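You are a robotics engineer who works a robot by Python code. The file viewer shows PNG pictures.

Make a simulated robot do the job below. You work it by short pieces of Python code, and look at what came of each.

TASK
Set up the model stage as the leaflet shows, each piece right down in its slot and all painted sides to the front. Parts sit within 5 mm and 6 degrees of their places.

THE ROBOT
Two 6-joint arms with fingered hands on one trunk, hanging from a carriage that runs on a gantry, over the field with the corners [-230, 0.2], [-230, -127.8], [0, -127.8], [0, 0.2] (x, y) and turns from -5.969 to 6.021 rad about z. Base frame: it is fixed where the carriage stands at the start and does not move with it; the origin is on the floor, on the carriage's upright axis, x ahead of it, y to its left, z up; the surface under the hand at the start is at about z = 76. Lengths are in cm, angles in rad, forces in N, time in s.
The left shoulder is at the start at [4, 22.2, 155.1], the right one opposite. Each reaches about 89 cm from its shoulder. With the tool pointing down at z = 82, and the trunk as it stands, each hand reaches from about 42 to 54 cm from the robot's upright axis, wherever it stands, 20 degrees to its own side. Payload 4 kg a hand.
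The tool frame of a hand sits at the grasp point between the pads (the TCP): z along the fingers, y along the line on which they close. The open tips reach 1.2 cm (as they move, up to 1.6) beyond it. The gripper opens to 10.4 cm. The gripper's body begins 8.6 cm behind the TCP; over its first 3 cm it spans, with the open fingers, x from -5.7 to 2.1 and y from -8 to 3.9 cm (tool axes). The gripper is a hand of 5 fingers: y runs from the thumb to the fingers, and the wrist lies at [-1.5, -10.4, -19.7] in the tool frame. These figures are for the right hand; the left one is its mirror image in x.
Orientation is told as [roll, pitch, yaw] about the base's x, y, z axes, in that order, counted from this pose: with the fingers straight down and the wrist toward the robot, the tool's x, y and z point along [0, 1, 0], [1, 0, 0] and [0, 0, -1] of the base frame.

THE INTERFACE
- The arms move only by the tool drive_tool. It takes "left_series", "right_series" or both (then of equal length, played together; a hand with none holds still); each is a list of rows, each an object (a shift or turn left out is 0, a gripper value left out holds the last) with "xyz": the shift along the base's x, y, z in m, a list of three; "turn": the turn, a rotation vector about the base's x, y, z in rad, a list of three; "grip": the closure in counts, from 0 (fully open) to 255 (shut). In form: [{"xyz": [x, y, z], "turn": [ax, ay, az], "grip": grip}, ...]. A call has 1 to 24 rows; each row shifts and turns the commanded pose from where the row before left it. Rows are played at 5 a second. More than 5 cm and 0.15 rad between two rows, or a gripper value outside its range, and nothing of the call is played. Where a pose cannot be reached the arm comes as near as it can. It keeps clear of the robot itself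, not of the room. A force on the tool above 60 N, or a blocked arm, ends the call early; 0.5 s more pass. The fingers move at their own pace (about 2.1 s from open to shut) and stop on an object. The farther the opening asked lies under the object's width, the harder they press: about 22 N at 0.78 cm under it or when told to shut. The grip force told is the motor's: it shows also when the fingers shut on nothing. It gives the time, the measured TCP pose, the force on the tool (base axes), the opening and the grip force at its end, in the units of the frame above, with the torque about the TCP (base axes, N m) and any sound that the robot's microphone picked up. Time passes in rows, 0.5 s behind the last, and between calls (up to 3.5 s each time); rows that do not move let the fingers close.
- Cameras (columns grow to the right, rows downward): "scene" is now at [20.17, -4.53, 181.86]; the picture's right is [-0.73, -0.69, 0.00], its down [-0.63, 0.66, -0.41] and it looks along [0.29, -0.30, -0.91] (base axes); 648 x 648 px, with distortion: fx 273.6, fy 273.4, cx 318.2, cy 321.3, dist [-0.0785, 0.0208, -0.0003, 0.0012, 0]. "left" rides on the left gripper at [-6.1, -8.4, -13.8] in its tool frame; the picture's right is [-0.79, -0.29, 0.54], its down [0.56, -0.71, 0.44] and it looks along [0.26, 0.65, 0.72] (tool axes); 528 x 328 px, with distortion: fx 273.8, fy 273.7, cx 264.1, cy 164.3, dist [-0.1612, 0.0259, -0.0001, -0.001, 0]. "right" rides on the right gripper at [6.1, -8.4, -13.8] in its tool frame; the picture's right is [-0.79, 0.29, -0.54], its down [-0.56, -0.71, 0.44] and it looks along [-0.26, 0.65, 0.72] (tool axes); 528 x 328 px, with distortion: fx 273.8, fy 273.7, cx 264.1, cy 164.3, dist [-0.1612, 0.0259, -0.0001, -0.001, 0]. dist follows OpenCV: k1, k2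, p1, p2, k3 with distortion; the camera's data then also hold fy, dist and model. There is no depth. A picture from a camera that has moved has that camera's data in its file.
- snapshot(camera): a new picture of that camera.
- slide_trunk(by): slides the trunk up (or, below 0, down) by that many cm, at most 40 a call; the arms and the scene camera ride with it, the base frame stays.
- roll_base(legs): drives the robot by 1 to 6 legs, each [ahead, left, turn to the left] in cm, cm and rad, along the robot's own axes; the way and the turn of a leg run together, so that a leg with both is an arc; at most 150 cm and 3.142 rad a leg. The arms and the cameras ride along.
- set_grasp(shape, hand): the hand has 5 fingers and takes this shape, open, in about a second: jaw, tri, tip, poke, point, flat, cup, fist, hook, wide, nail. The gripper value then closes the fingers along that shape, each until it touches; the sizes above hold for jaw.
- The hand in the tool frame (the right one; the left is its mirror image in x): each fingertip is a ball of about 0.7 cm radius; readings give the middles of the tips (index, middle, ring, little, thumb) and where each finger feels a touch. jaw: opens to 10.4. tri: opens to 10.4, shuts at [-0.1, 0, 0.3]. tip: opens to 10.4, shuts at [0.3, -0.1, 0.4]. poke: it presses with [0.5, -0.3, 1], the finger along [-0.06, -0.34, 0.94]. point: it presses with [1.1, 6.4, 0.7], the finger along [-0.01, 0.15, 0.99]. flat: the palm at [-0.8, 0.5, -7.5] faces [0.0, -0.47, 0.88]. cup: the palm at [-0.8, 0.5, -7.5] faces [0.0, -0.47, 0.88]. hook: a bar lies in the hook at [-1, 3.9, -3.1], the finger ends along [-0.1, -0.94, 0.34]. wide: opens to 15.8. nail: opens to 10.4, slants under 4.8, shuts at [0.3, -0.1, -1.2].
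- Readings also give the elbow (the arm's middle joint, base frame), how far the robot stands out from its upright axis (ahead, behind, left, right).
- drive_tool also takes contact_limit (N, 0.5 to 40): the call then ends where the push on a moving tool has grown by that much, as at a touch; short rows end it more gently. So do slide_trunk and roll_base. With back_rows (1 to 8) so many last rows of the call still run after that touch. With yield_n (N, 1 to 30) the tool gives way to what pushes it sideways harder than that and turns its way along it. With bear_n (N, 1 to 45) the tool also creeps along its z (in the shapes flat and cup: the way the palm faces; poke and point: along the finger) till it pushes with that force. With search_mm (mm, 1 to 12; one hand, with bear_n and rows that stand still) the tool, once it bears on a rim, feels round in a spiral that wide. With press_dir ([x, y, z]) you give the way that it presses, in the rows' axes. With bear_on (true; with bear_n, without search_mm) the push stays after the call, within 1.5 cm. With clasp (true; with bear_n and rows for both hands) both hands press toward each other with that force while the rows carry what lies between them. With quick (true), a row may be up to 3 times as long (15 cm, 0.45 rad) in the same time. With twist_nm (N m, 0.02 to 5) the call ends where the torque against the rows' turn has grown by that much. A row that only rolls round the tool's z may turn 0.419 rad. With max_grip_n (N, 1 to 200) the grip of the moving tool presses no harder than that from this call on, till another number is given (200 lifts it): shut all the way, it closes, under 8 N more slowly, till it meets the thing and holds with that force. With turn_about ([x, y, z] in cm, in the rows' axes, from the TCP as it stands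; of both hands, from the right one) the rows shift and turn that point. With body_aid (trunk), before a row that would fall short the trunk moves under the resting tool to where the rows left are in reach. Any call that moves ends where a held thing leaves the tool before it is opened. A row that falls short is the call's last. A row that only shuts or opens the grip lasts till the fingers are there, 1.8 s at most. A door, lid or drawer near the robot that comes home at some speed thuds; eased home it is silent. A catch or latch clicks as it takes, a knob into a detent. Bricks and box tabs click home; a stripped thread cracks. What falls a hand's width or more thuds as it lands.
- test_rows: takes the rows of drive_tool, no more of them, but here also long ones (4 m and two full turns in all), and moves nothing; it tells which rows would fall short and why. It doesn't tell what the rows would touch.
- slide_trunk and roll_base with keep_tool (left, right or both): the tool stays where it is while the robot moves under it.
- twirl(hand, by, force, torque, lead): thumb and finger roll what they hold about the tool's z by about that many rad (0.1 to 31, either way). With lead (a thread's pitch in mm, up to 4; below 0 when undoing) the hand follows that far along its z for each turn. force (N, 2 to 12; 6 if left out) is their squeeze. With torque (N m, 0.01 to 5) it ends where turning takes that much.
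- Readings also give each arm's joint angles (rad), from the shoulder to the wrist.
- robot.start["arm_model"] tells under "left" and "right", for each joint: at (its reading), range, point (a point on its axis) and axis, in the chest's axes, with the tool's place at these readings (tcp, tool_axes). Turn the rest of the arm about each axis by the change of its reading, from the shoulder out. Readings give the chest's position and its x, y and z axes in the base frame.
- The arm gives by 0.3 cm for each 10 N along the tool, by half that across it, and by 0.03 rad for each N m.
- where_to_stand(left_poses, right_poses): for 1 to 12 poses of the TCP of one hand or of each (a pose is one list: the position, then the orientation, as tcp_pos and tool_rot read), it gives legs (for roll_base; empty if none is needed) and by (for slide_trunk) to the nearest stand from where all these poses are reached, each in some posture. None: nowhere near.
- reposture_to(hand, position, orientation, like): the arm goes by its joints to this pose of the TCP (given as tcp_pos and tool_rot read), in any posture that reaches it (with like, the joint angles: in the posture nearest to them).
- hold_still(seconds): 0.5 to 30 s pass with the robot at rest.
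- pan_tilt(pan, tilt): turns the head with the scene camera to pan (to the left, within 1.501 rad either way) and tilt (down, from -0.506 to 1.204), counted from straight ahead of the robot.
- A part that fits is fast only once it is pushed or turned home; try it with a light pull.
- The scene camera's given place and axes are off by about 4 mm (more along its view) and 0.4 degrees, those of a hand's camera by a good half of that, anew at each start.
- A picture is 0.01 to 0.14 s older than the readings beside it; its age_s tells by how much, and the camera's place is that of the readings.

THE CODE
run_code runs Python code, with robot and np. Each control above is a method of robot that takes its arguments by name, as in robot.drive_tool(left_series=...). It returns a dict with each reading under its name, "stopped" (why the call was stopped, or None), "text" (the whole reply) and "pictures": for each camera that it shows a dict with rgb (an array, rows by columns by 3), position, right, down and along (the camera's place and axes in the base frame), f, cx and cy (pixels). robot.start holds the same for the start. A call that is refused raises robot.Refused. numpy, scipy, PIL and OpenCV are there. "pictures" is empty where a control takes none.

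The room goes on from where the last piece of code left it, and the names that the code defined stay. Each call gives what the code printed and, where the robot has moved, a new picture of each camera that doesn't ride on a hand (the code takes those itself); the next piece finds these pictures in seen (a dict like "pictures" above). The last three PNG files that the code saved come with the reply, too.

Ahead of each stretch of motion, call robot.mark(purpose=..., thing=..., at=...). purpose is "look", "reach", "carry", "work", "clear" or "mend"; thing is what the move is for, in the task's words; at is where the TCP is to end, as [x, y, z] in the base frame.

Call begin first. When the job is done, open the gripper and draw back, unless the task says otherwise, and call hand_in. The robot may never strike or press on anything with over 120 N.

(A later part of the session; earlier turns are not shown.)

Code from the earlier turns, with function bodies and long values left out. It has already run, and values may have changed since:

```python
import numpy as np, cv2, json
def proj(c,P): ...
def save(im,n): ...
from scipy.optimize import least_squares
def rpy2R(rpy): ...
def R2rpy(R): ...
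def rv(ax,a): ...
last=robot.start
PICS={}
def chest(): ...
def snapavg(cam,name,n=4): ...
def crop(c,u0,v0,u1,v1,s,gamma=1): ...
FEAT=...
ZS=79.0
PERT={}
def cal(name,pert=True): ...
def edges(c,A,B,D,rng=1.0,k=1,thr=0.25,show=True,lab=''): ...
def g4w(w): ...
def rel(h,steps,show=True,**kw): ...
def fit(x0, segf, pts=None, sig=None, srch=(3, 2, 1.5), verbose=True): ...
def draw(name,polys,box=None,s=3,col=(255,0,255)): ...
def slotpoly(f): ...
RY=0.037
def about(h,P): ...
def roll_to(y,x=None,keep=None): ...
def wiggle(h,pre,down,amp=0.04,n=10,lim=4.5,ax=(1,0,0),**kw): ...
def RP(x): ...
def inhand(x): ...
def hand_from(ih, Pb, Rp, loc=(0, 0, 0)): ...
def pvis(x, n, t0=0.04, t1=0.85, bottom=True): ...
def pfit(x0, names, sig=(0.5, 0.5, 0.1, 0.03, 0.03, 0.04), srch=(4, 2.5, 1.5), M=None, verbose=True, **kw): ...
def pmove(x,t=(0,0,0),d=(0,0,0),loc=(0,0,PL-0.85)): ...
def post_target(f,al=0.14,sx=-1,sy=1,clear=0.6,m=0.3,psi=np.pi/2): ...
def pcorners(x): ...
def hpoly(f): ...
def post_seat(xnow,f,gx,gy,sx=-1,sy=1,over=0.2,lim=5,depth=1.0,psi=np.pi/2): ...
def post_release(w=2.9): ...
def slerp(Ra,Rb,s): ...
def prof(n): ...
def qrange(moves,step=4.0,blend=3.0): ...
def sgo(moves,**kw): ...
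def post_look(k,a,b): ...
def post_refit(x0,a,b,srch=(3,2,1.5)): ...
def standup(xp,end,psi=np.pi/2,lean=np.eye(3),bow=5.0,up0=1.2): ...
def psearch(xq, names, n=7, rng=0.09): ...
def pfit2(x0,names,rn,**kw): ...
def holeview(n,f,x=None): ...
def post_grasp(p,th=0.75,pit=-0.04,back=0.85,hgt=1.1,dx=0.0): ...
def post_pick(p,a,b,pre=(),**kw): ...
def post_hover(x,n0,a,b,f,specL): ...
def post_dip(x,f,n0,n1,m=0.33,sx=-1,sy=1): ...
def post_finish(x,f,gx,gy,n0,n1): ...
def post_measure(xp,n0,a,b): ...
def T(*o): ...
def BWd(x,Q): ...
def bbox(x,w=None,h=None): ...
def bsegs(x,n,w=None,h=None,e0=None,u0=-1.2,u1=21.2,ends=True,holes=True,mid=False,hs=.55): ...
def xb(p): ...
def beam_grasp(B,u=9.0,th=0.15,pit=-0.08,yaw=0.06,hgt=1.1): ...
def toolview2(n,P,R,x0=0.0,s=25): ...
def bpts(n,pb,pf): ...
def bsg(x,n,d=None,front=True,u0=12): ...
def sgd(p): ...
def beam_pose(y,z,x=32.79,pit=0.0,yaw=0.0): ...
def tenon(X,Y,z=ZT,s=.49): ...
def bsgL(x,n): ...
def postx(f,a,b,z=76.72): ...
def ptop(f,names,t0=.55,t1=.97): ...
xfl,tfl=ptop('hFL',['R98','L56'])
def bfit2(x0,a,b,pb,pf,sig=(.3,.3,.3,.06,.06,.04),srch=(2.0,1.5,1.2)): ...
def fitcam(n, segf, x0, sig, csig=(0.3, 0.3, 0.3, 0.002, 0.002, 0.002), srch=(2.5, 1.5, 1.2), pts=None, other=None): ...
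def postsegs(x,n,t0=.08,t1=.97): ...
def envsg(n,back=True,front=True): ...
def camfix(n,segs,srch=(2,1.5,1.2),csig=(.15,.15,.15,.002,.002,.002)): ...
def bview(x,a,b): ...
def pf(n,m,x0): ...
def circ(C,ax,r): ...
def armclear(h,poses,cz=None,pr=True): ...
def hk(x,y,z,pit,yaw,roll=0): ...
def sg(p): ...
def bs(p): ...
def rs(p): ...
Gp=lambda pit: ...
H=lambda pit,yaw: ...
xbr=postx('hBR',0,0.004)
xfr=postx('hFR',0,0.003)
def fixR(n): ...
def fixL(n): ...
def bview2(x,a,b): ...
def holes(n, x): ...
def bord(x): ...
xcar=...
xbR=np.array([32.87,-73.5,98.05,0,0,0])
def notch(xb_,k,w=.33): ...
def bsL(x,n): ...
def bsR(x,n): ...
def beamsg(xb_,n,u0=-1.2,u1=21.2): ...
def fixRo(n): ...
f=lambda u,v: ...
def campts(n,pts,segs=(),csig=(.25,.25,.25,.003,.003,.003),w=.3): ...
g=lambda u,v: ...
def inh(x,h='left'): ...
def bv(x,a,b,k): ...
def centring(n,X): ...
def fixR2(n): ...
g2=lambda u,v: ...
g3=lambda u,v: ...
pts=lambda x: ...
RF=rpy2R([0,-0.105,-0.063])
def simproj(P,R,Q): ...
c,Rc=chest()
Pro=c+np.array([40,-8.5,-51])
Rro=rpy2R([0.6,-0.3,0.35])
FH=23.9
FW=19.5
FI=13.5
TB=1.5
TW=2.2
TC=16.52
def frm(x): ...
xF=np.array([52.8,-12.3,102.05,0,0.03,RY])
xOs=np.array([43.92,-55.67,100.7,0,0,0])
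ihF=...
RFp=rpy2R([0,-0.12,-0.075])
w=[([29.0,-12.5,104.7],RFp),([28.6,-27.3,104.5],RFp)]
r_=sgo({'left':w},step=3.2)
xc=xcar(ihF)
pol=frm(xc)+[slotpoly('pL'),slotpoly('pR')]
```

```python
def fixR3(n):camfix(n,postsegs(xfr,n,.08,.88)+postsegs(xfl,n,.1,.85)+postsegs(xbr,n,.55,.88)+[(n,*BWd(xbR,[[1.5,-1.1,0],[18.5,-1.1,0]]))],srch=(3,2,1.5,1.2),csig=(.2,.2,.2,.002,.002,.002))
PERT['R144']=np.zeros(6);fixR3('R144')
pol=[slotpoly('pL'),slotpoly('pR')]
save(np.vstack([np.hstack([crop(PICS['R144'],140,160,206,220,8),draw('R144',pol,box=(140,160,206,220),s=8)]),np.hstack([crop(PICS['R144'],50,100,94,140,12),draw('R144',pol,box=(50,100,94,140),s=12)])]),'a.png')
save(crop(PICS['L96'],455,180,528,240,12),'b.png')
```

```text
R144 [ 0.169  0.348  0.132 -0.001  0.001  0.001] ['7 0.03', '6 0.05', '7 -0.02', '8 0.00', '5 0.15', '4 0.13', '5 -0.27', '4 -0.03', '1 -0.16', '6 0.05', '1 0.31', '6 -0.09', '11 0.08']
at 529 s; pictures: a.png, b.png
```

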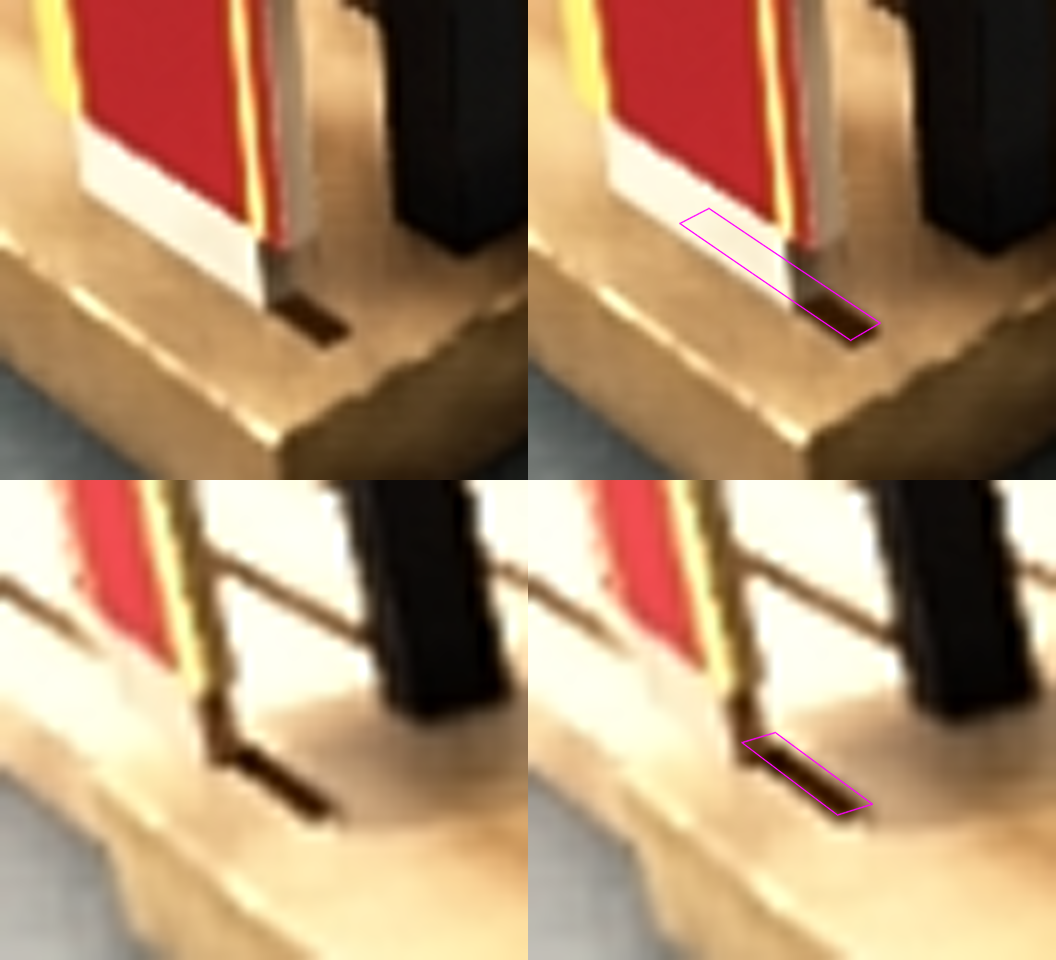

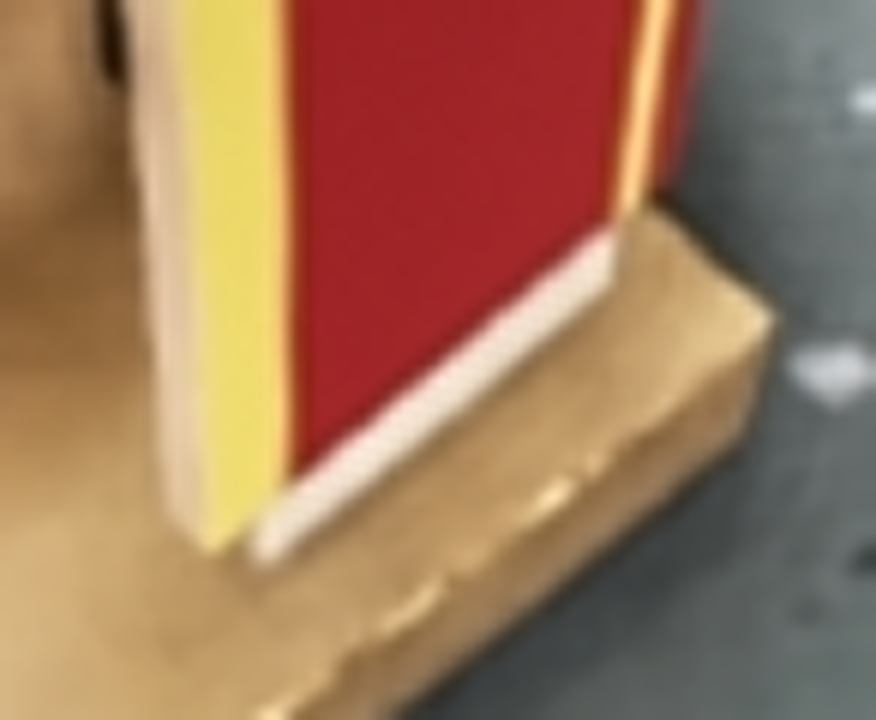

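```python
def slotsg(n,f,t0=0,t1=.45):
    X,Y,_,L=FEAT[f];w=.31;y0=Y-L/2
    return [(n,np.array([X+s*w,y0+.15+L*t0,ZS]),np.array([X+s*w,y0+L*t1,ZS])) for s in(-1,1)]
def fixR3(n,extra=()):camfix(n,postsegs(xfr,n,.08,.88)+postsegs(xfl,n,.1,.85)+postsegs(xbr,n,.55,.88)+[(n,*BWd(xbR,[[1.5,-1.1,0],[18.5,-1.1,0]]))]+list(extra),srch=(2,1.5,1.2),csig=(.2,.2,.2,.002,.002,.002))
fixR3('R144',(slotsg('R144','pR',0,.3)+slotsg('R144','pL',0,.7))*3)
a=lambda u,v:(140+u/8-.44,160+v/8-.44);b=lambda u,v:(50+u/12-.46,100+(v-480)/12-.46);l=lambda u,v:(455+u/12-.46,180+v/12-.46)
def pts(x):
    tb,tw=x[6],x[7];Z=-FH-tb;W=lambda q:BWd(x,[q])[0]
    return [('R144',W([-.3,-TC-tw,Z]),a(267,305)),('R144',W([-.3,-TC+tw,Z]),a(82,187)),('R144',W([.3,-TC-tw,Z]),a(295,293)),('R144',W([-.3,-FW,-FH]),a(287,250)),('R144',W([.3,-FW,-FH]),a(320,240)),('R144',W([-.3,-FI,-FH]),a(52,105)),
     ('R144',W([-.3,TC-tw,Z]),b(213,765)),('R144',W([.3,TC-tw,Z]),b(240,757)),('L96',W([-.3,-TC+tw,Z]),l(262,570)),('L96',W([-.3,-TC-tw,Z]),l(615,285)),('L96',W([-.3,-FI,-FH]),l(210,555)),('R144',W([-.3,-FI,-7]),(272/2,(724-656)/2)),('R144',W([-.3,FI,-7]),(104/2,(706-656)/2))]
x8=fit(np.r_[xc,1.5,2.2],None,pts=pts,sig=(.4,.4,.3,.03,.03,.05,.3,.2))
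print(BWd(x8,[[0,-TC,-FH-x8[6]],[0,TC,-FH-x8[6]]]).round(2))
```

```text
R144 [ 0.189  0.424  0.218 -0.004  0.002 -0.001] ['7 0.03', '6 -0.02', '7 -0.07', '8 -0.10', '5 0.09', '4 0.07', '5 -0.35', '4 -0.10', '1 -0.32', '6 0.18', '1 0.18', '6 0.01', '11 0.20', '1 0.26', '1 0.18', '1 -0.01', '1 0.08', '1 0.26', '1 0.18', '1 -0.01', '1 0.08', '1 0.26', '1 0.18', '1 -0.01', '1 0.08']
pts [ 2.91010e+01 -5.56380e+01  1.05519e+02  6.00000e-03  4.10000e-02
  1.50000e-02  1.29300e+00  2.31700e+00] [[-0.1, 0.3], [0.5, -0.1], [0.3, -0.2], [0.3, 0.8], [0.2, -0.0], [0.2, -0.3], [-0.5, 0.3], [0.2, 0.1], [0.2, -0.1], [-0.2, -0.1], [-0.3, 0.7], [-0.9, -0.7], [0.1, -0.7]]
[[ 28.31 -72.01  80.24]
 [ 27.81 -38.97  80.45]]
at 529 s; pictures: none, as the robot has not moved
```

```python
def fsR(x,n):
    L=[[[-.3,-FW,-6],[-.3,-FW,-23.5]],[[.3,-FW,-6],[.3,-FW,-23.5]],[[-.3,-FI,-8],[-.3,-FI,-23.5]],[[-.3,FW,-5],[-.3,FW,-22]],[[.3,FI,-8],[.3,FI,-23]],[[-.3,FI,-8],[-.3,FI,-23]],[[-.3,-12,-7],[-.3,12,-7]],[[-.3,-TC-2,-FH],[-.3,-TC+2,-FH]],[[-.3,-TC-2,-FH-TB],[-.3,-TC+2,-FH-TB]]]
    return [(n,*BWd(x,l)) for l in L]
def fsL(x,n):
    L=[[[.3,-4,0],[.3,-17,0]],[[-.3,-4,0],[-.3,-17,0]],[[-.3,-12,-7],[-.3,10,-7]],[[.3,-FI,-9],[.3,-FI,-23]],[[-.3,-FW,-3],[-.3,-FW,-23]],[[-.3,-TC-2,-FH],[-.3,-TC+2,-FH]],[[-.3,-TC-2,-FH-TB],[-.3,-TC+2,-FH-TB]]]
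    return [(n,*BWd(x,l)) for l in L]
TB=1.4;TW=2.24
x0=np.array([28.4,-55.6,105.6,0.005,0.015,0.012]);PERT['L96']=np.zeros(6)
pp=lambda x:pts(np.r_[x,TB,TW])
xF1=fitcam('L96',lambda x:fsR(x,'R144')+fsL(x,'L96'),x0,(.3,.3,.3,.03,.03,.05),csig=(.15,.15,.15,.002,.002,.002),srch=(3,2,1.5,1.2),pts=pp)
print(BWd(xF1,[[0,-TC,-FH-TB],[0,TC,-FH-TB]]).round(2))
pol=frm(xF1)+[slotpoly('pL'),slotpoly('pR')]
save(np.hstack([draw('R144',pol,box=(25,0,200,215),s=5)]),'a.png');save(draw('L96',pol,s=2),'b.png')
```

```text
x [ 2.8332e+01 -5.5641e+01  1.0562e+02  7.0000e-03  1.0000e-02  1.3000e-02] cam [ 0.084  0.028  0.043 -0.001 -0.    -0.004]
['R144:12 -0.34', 'R144:12 0.24', 'R144:12 -0.20', 'R144:11 0.14', 'R144:12 -0.24', 'R144:12 0.16', 'R144:10 -0.13', 'R144:3 -0.20', 'R144:3 0.12', 'L96:12 0.29', 'L96:12 -0.25', 'L96:12 0.01', 'L96:9 0.04', 'L96:11 -0.04', 'L96:4 -0.28', 'L96:4 0.09']
[[ 28.29 -72.    80.21]
 [ 27.88 -38.96  80.43]]
at 529 s; pictures: a.png, b.png
```

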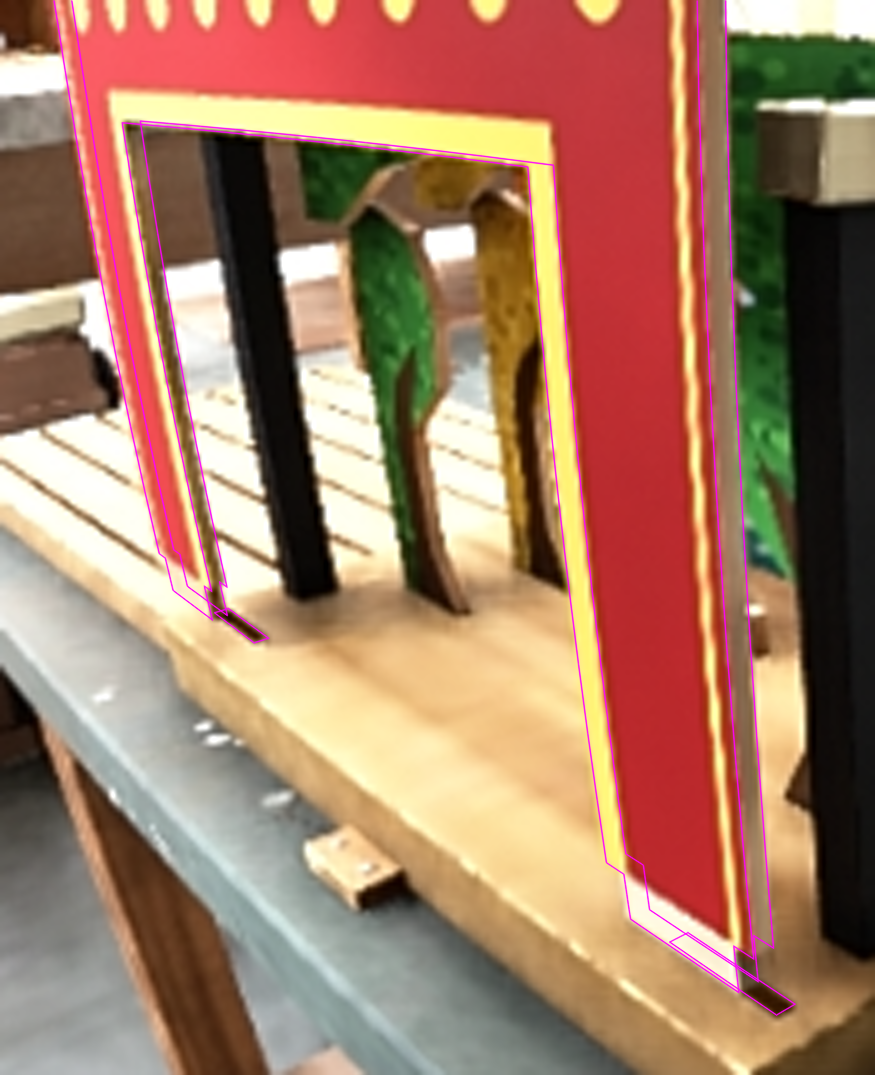

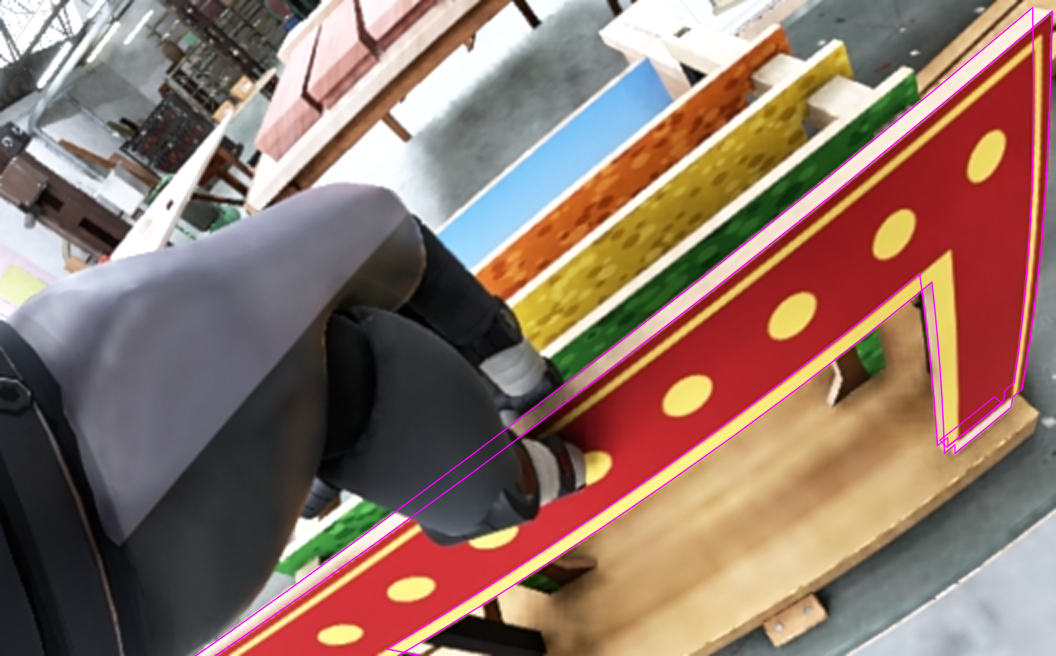

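```python
ihF=inh(xF1);CF=np.array([0,-TC-TW,-FH-TB]);ROLL=0.06
Pt,Rt=hand_from(ihF,[29.21,-72.19-2.25+0.32,ZS+0.35],rv([1,0,0],ROLL),loc=CF);print(Pt.round(2),np.round(R2rpy(Rt),3))
r_=sgo({'left':[(Pt,Rt)]},step=0.8,tail=2,contact_limit=4)
def flook(a,b,refR,refL,x0=None):
    snapavg('left',a);snapavg('right',b);PERT[b]=PERT[refR].copy();PERT[a]=PERT[refL].copy()
    x=xcar(ihF) if x0 is None else x0;print('carried',x.round(3))
    x=fitcam(a,lambda x:fsR(x,b)+fsL(x,a),x,(.2,.2,.2,.02,.03,.05),csig=(.15,.15,.15,.002,.002,.002),srch=(3,2,1.5,1.2))
    print('corner',BWd(x,[CF])[0].round(2),'tabs',BWd(x,[[0,-TC,-FH-TB],[0,TC,-FH-TB]]).round(2).tolist())
    pol=frm(x)+[slotpoly('pL'),slotpoly('pR')]
    save(np.vstack([np.hstack([crop(PICS[b],150,175,194,215,12),draw(b,pol,box=(150,175,194,215),s=12)]),np.hstack([crop(PICS[b],50,100,94,140,12,1.5),draw(b,pol,box=(50,100,94,140),s=12)])]),'a.png')
    return x
xF2=flook('L97','R145','R144','L96')
save(crop(PICS['L97'],455,160,528,240,12),'b.png')
```

```text
[ 29.32 -56.65 104.69] [ 0.058 -0.128 -0.097]
left 4 min [-0.01 -0.09  0.    2.21 -0.05 -1.46 -0.16] max [ 0.02 -0.    0.    2.24  0.05 -1.45 -0.07] err 0.01
 check left n 4 min margin 0.27 max err 0.01 max dq 0.04 q_end [ 0.02 -0.09  0.    2.21 -0.05 -1.45 -0.16]
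t 531.6 stopped=None base [-17.2, -81.48, 0.003] chest [-17.08, -82.02, 141.11]
 left pos [29.27, -56.66, 104.54] rot [0.059, -0.125, -0.092] F [0.1, -0.3, -1.5] T [0.02, -0.06, 0.01] w 0.0 gf 21.7
 right pos [22.93, -90.17, 90.22] rot [0.599, -0.3, 0.351] F [0.4, 0.2, -0.3] T [0.01, -0.02, -0.01] w 3.49 gf 0.0
  left_mean force: [0.14, -0.15, -1.73]
  left_touch: [[-0.59, 0.23, 0.48], [0.98, 0.11, 0.32], None, None, [0.01, -0.55, 0.34]]
  right_mean force: [0.0, -0.03, -0.01]
  left joints allow a turn about the tool's z of: [1.571, -0.175]
  err left [-0.05 -0.01 -0.15] [0.001 0.003 0.005] fk [ 0.03 -0.02 -0.1 ]
carried [ 2.91630e+01 -5.69220e+01  1.05667e+02  6.10000e-02  3.00000e-03
  5.00000e-03]
x [ 2.92470e+01 -5.67350e+01  1.05758e+02  5.10000e-02  3.00000e-03
  3.00000e-03] cam [-0.372 -0.05  -0.578 -0.     0.003  0.007]
['R145:12 -0.31', 'R145:12 0.26', 'R145:12 0.05', 'R145:10 -0.15', 'R145:11 -0.18', 'R145:12 0.22', 'R145:10 0.00', 'R145:3 -0.19', 'R145:3 0.10', 'L97:12 -0.19', 'L97:7 -0.44', 'L97:9 0.01', 'L97:11 -0.04', 'L97:4 -0.03', 'L97:4 0.44']
corner [ 29.23 -74.17  79.53] tabs [[29.23, -71.93, 79.64], [29.12, -38.94, 81.34]]
at 532 s; pictures: scene, a.png, b.png
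```

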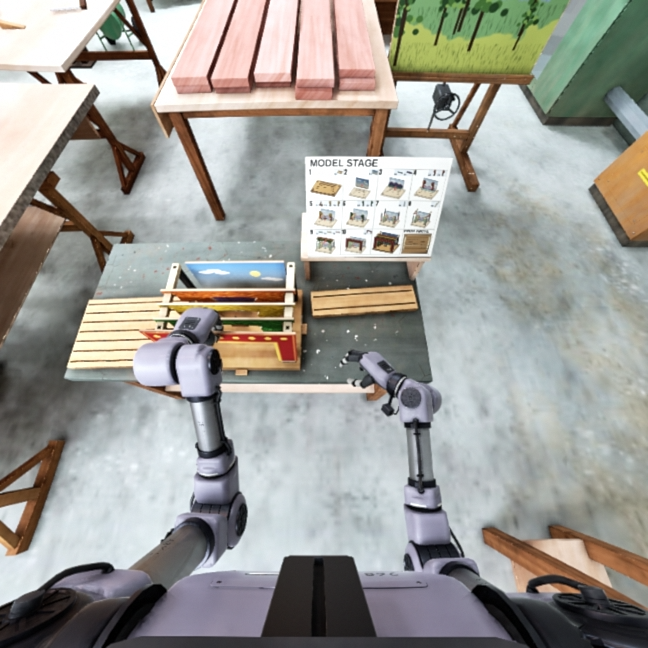

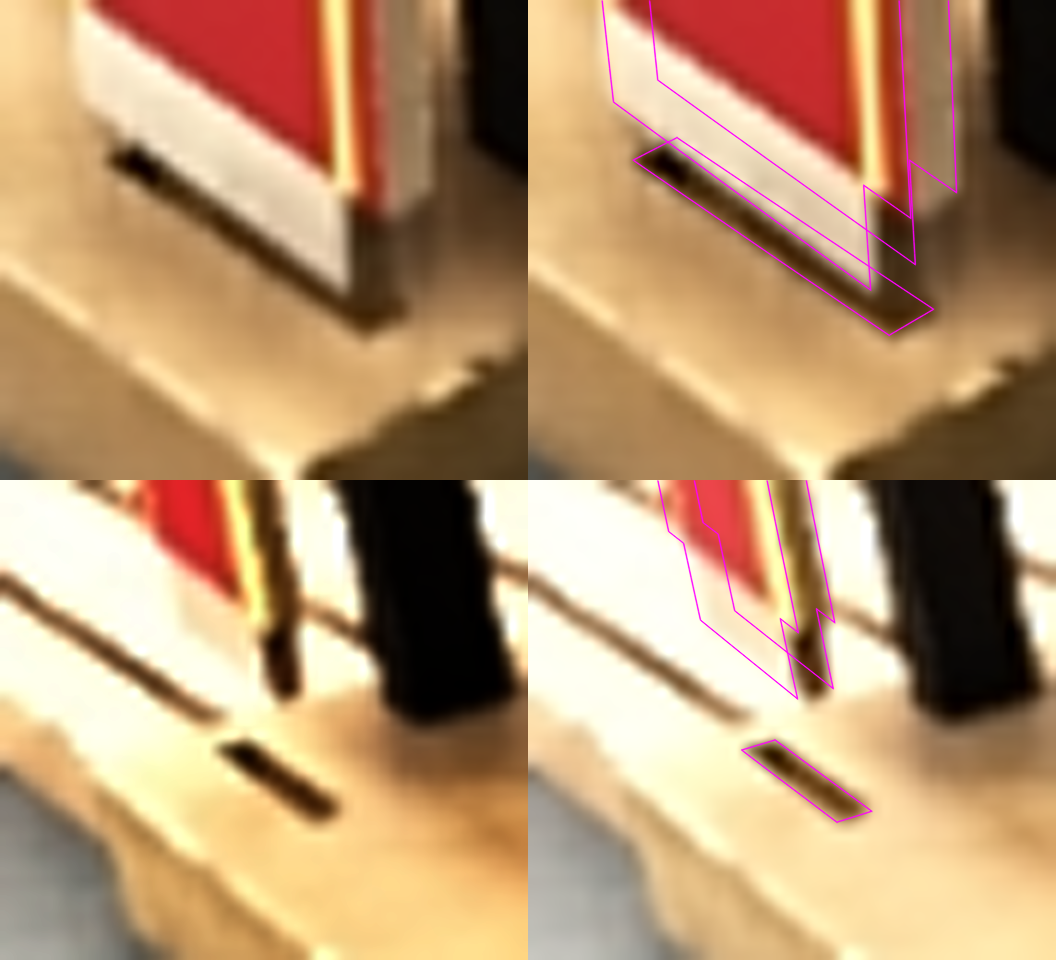

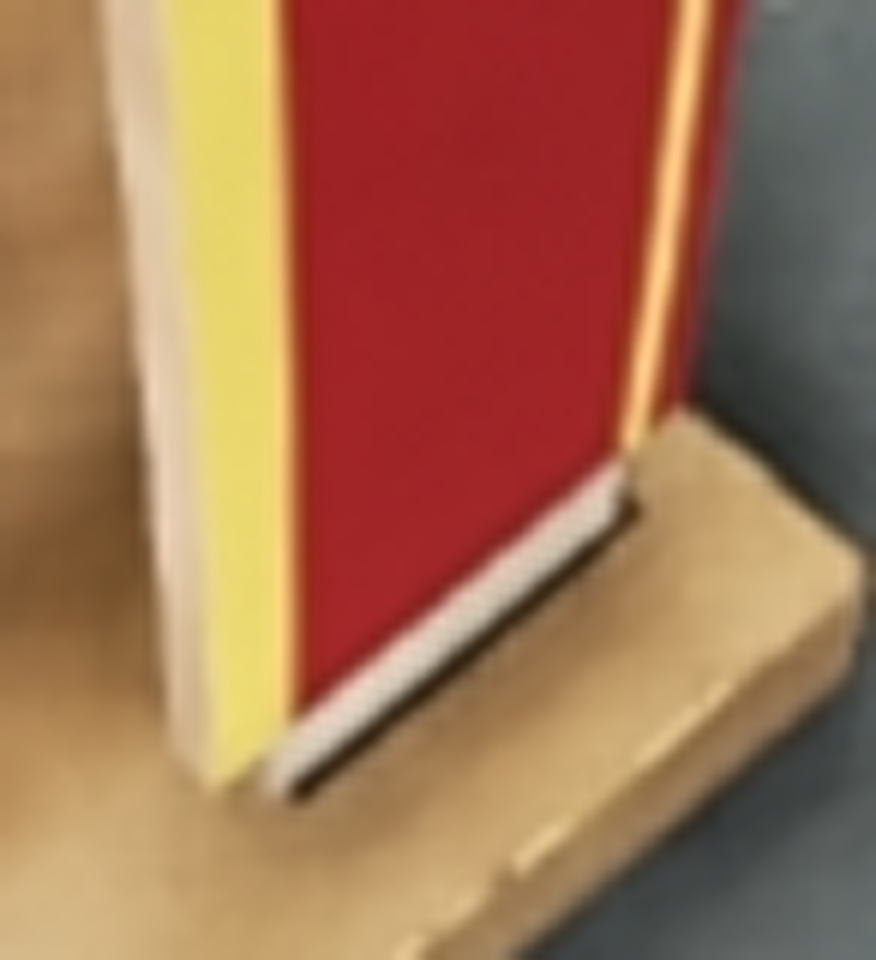

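```python
PERT['L97']=PERT['L96'].copy()
S0=np.array([29.21-.32,-74.44,ZS])
def relp(obs):
    def res(d):return np.concatenate([(proj(cal(n),S0+d)-proj(cal(n),S0))-(np.array(t)-np.array(s))/12 for n,t,s in obs])
    s=least_squares(res,np.zeros(3));print('tab corner - slot corner',s.x.round(2),s.fun.round(2))
relp([('R145',(348,293),(363,336)),('L97',(622,503),(642,515))])
for y in(-73.6,-72.2,-70.8):
    edges(cal('L97'),[29.0,y+.4,ZS],[29.0,y-.4,ZS],[1,0,0],0.7,thr=.3,lab='L')
    edges(cal('R145'),[29.0,y+.4,ZS],[29.0,y-.4,ZS],[1,0,0],0.9,thr=.3,lab='R')
print(cal('L97')['position'],cal('R145')['position'])
```

```text
tab corner - slot corner [0.06 0.21 0.45] [ 0.28 -0.18  0.12  0.3 ]
L [ 29.  -73.6  79.1] -0.13 (17) 142,109,74>98,84,65 | 0.07 (31) 79,57,33>205,189,170 | 0.53 (24) 220,191,173>138,36,34
R [ 29.  -73.6  79.1] -0.07 (16) 183,142,97>77,47,17 | 0.21 (14) 80,49,16>147,123,95 | 0.55 (8) 146,122,95>80,58,34
L [ 29.  -72.2  79.1] -0.12 (17) 140,108,73>84,69,52 | 0.08 (30) 69,48,26>206,192,174 | 0.54 (26) 223,198,180>138,37,34
R [ 29.  -72.2  79.1] -0.07 (18) 184,144,99>66,37,7 | 0.30 (25) 70,42,13>227,203,173
L [ 29.  -70.8  79.1] -0.11 (19) 153,121,85>91,77,60 | 0.10 (32) 71,51,28>215,201,184 | 0.55 (25) 228,205,187>150,73,46
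R [ 29.  -70.8  79.1] -0.10 (21) 196,157,113>56,31,8 | 0.34 (30) 63,41,16>244,225,195
[ 18.76348487 -62.3731016  116.82589124] [ 12.70247539 -97.20622567 101.37608092]
at 532 s; pictures: none, as the robot has not moved
```

```python
ihF=inh(xF2)
r_=wiggle('left',[{'d':(-0.035,0,-0.15)},{'d':(0,0,-0.12)}],0.36,amp=0.04,n=8,lim=3)
def flook(a,b,x0=None,fitit=True):
    snapavg('left',a);snapavg('right',b);PERT[b]=PERT['R144'].copy();PERT[a]=PERT['L96'].copy()
    x=xcar(ihF) if x0 is None else x0;print('carried',x.round(3))
    if fitit:x=fit(x,lambda x:fsR(x,b),sig=(.1,.15,.2,.02,.02,.03),srch=(3,2,1.5,1.2),verbose=False);print('fit',x.round(3))
    print('corner',BWd(x,[CF])[0].round(2),'tabs',BWd(x,[[0,-TC,-FH-TB],[0,TC,-FH-TB]]).round(2).tolist())
    pol=frm(x)+[slotpoly('pL'),slotpoly('pR')]
    save(np.vstack([np.hstack([crop(PICS[b],150,175,194,215,12),draw(b,pol,box=(150,175,194,215),s=12)]),np.hstack([crop(PICS[b],50,100,94,140,12,1.5),draw(b,pol,box=(50,100,94,140),s=12)])]),'a.png')
    save(crop(PICS[a],455,160,528,240,10),'b.png');return x
xF3=flook('L98','R146')
```

```text
t 534.1 stop=None left [29.31, -56.66, 104.07] [0.059, -0.125, -0.092] F [-0.6, 0.5, -0.8] T [0.02, -0.01, -0.01] w 0.0 gf 21.6
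    left_mean force [-0.37, -0.61, -1.72]
    left_touch [[-0.65, 0.17, 0.44], [1.03, 0.15, 0.22], None, None, [0.0, -0.46, 0.34]]
    right_mean force [0.1, -0.29, 0.27]
carried [ 2.92870e+01 -5.67350e+01  1.05288e+02  5.10000e-02  3.00000e-03
  3.00000e-03]
fit [ 2.92640e+01 -5.66810e+01  1.05182e+02  4.50000e-02  2.00000e-03
 -2.00000e-03]
corner [ 29.17 -74.27  79.06] tabs [[29.18, -72.04, 79.16], [29.24, -39.03, 80.66]]
at 534 s; pictures: scene, a.png, b.png
```

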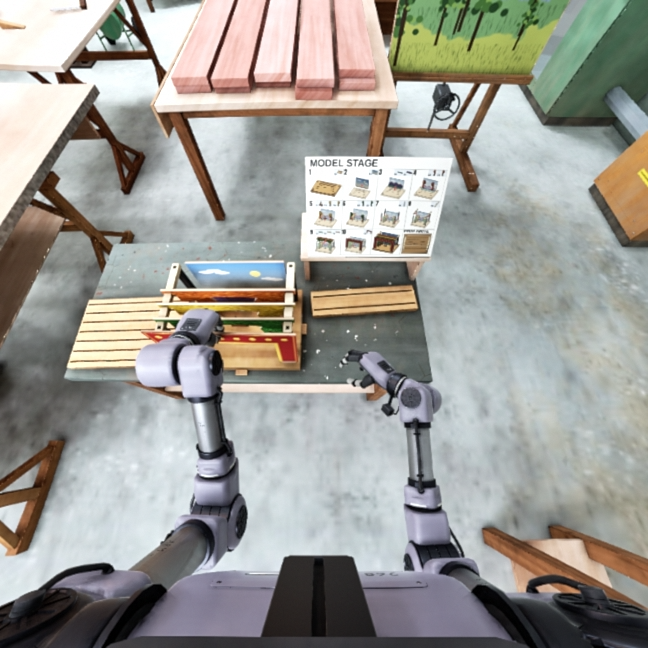

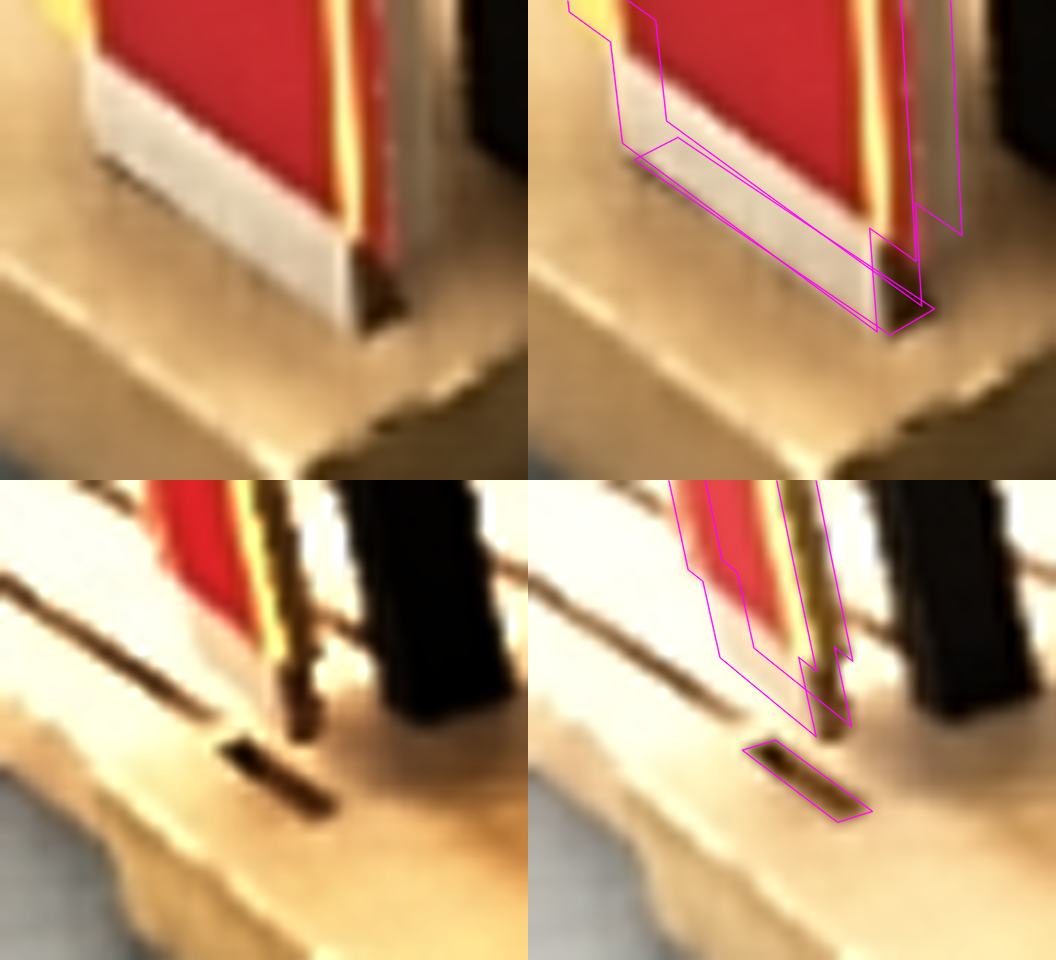

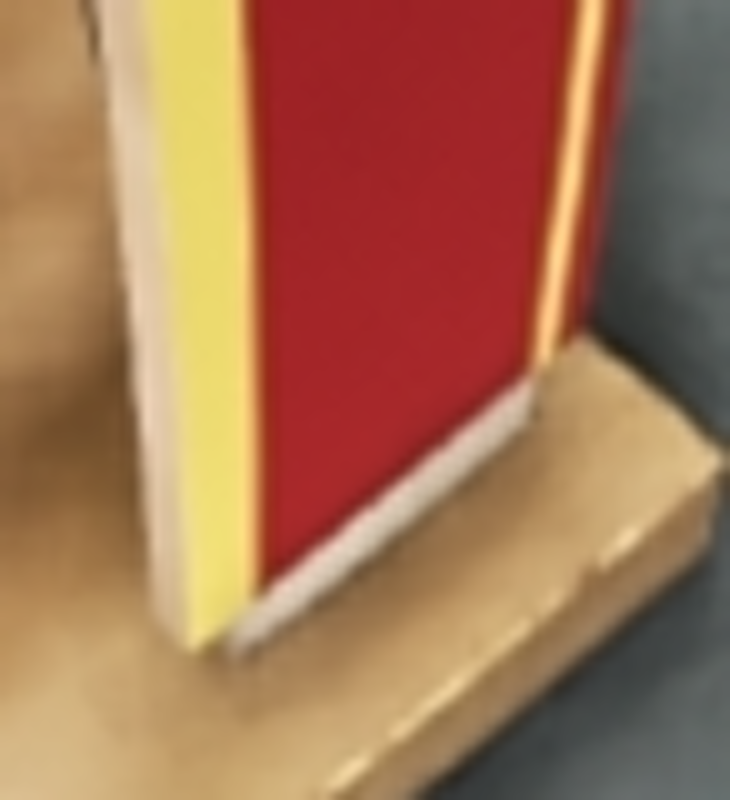

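```python
ihF=inh(xF3)
r_=wiggle('left',[],0.22,amp=0.04,n=5,lim=3)
xF4=flook('L99','R147')
```

```text
t 535.7 stop=None left [29.16, -56.67, 103.65] [0.059, -0.125, -0.092] F [0.0, 0.4, -1.4] T [0.01, -0.02, 0.02] w 0.0 gf 21.7
    left_mean force [-0.01, 0.2, -1.72]
    left_touch [[-0.66, 0.19, 0.36], [0.93, 0.1, 0.27], None, None, [0.11, -0.49, 0.4]]
    right_mean force [-0.41, -0.21, -0.16]
carried [ 2.91140e+01 -5.66910e+01  1.04762e+02  4.50000e-02  2.00000e-03
 -2.00000e-03]
fit [ 2.92460e+01 -5.66280e+01  1.04947e+02  4.10000e-02  0.00000e+00
 -4.00000e-03]
corner [ 29.17 -74.34  78.91] tabs [[29.18, -72.11, 79.0], [29.3, -39.09, 80.34]]
at 536 s; pictures: scene, a.png, b.png
```

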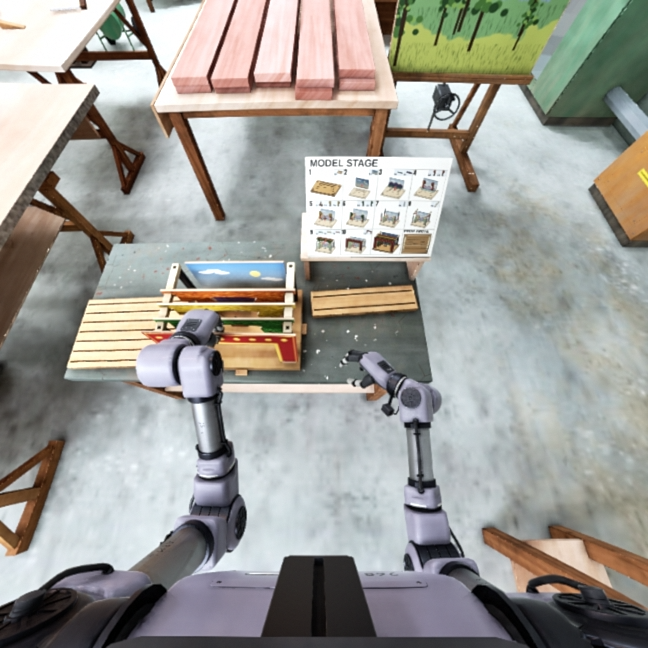

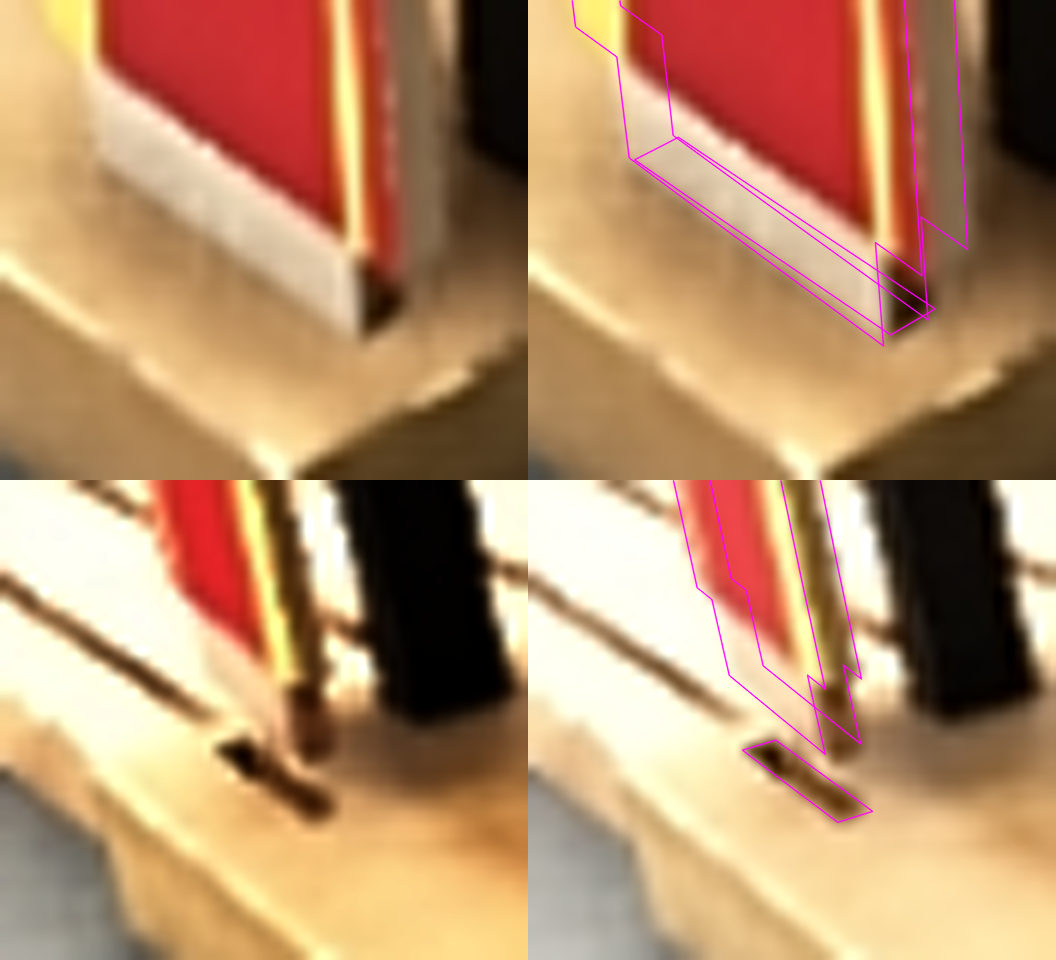

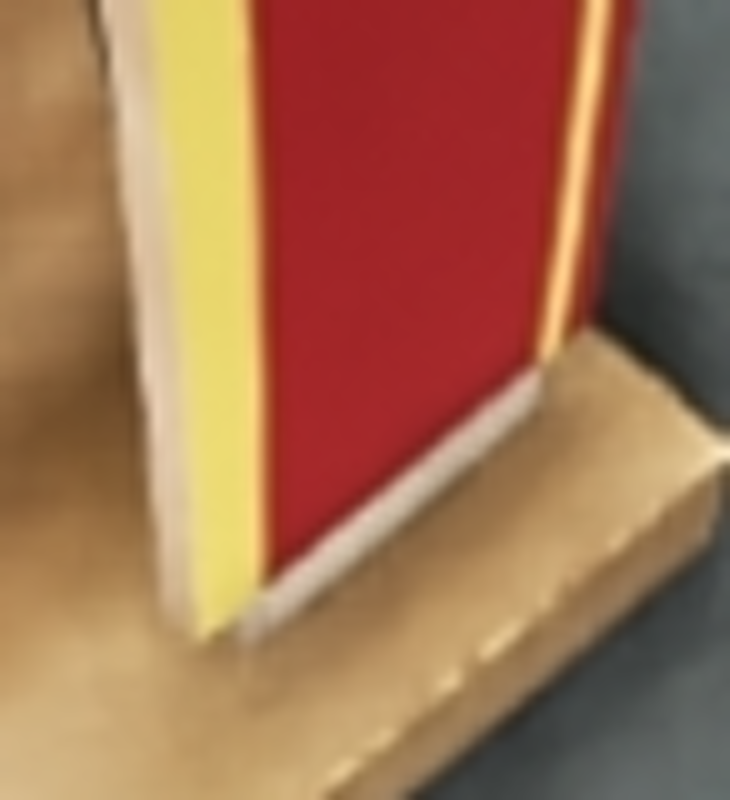

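```python
ihF=inh(xF4);C=BWd(xF4,[CF])[0]
rows=[{'d':(0,-0.13,0.04)},{'d':(0,-0.13,0)},{'d':(0,0,-0.12),'t':(-0.005,0,0.001)},{'d':(0,0,-0.17),'t':(-0.007,0,0.001)},{'d':(0,0.04,-0.17),'t':(-0.007,0,0.001)},{},{}]
r_=rel('left',rows,contact_limit=5,turn_about=about('left',C))
xF5=flook('L100','R148')
```

```text
t 537.3 stop=None left [29.23, -56.64, 103.19] [0.043, -0.127, -0.092] F [-0.9, -0.1, -1.3] T [0.0, -0.02, -0.01] w 0.0 gf 21.9
    left_mean force [0.17, 0.04, -1.68]
    left_touch [[-0.6, 0.19, 0.45], [0.95, 0.1, 0.27], None, None, [0.1, -0.51, 0.33]]
    right_mean force [0.28, -0.08, -0.04]
carried [ 2.93160e+01 -5.65780e+01  1.04486e+02  2.50000e-02 -0.00000e+00
 -6.00000e-03]
fit [ 2.92070e+01 -5.65340e+01  1.04259e+02  3.50000e-02 -0.00000e+00
 -2.00000e-03]
corner [ 29.18 -74.4   78.32] tabs [[29.18, -72.16, 78.4], [29.24, -39.14, 79.55]]
at 537 s; pictures: scene, a.png, b.png
```

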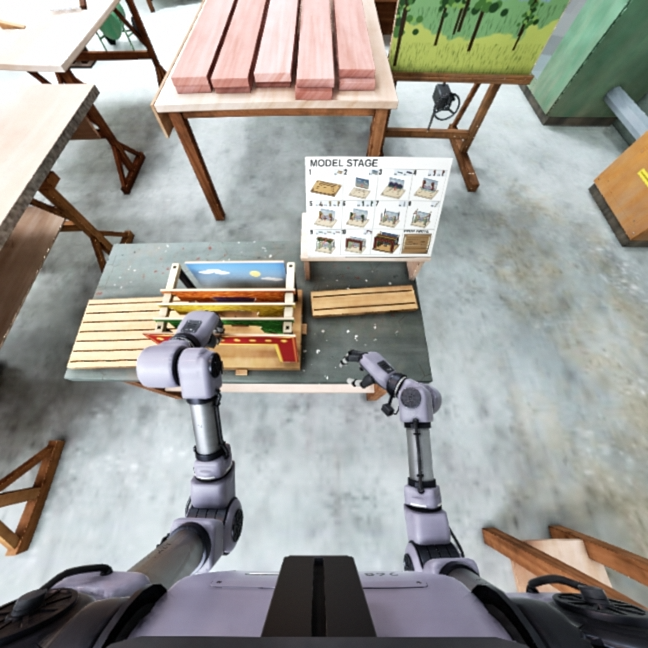

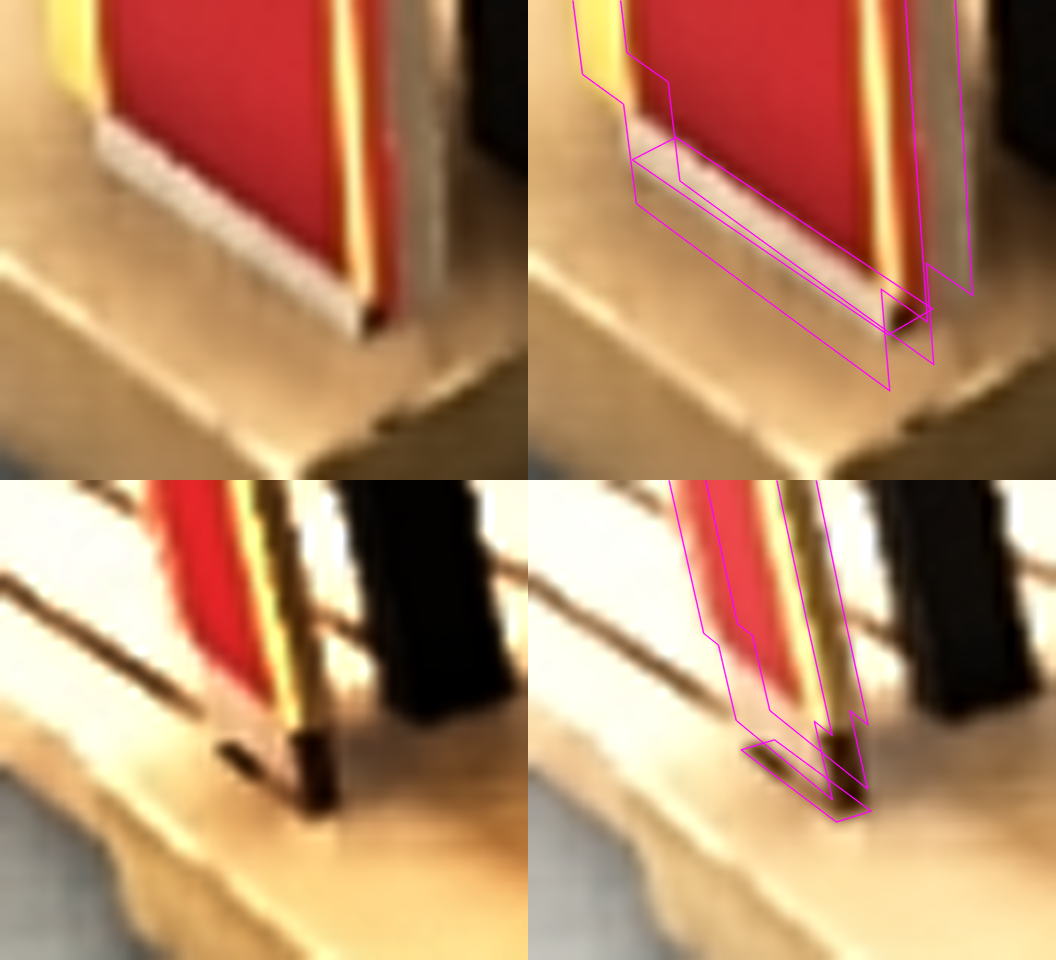

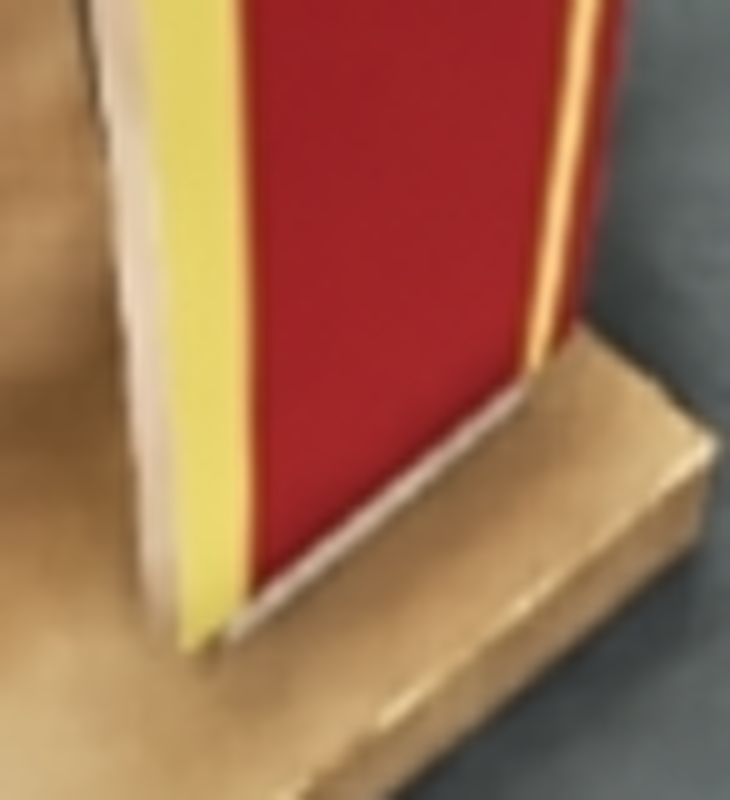

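```python
ihF=inh(xF5);C=BWd(xF5,[[0,-TC,-FH-TB+0.4]])[0]
ph=np.array([0,0.001,0.003,-0.001,0.003,-0.001,0.003,0.001])
rows=[{'t':(-0.0045 if i<2 else -0.0028,0,ph[i+1]-ph[i])} for i in range(7)]+[{},{}]
r_=rel('left',rows,contact_limit=3,turn_about=about('left',C))
xF6=flook('L101','R149')
```

```text
t 539.3 stop=None left [29.25, -55.77, 102.7] [0.018, -0.127, -0.087] F [-1.3, 0.7, -1.1] T [-0.02, -0.03, 0.01] w 0.0 gf 22.5
    left_mean force [0.08, -0.13, -1.84]
    left_touch [[-0.57, 0.18, 0.46], [1.04, 0.06, 0.27], None, None, [0.02, -0.49, 0.24]]
    right_mean force [0.4, 0.24, 0.02]
carried [ 2.92290e+01 -5.56370e+01  1.03766e+02  1.00000e-02  2.00000e-03
 -0.00000e+00]
fit [ 2.92330e+01 -5.58650e+01  1.03867e+02  9.00000e-03  1.00000e-03
 -2.00000e-03]
corner [ 29.17 -74.38  78.39] tabs [[29.17, -72.14, 78.41], [29.26, -39.11, 78.72]]
at 539 s; pictures: scene, a.png, b.png
```

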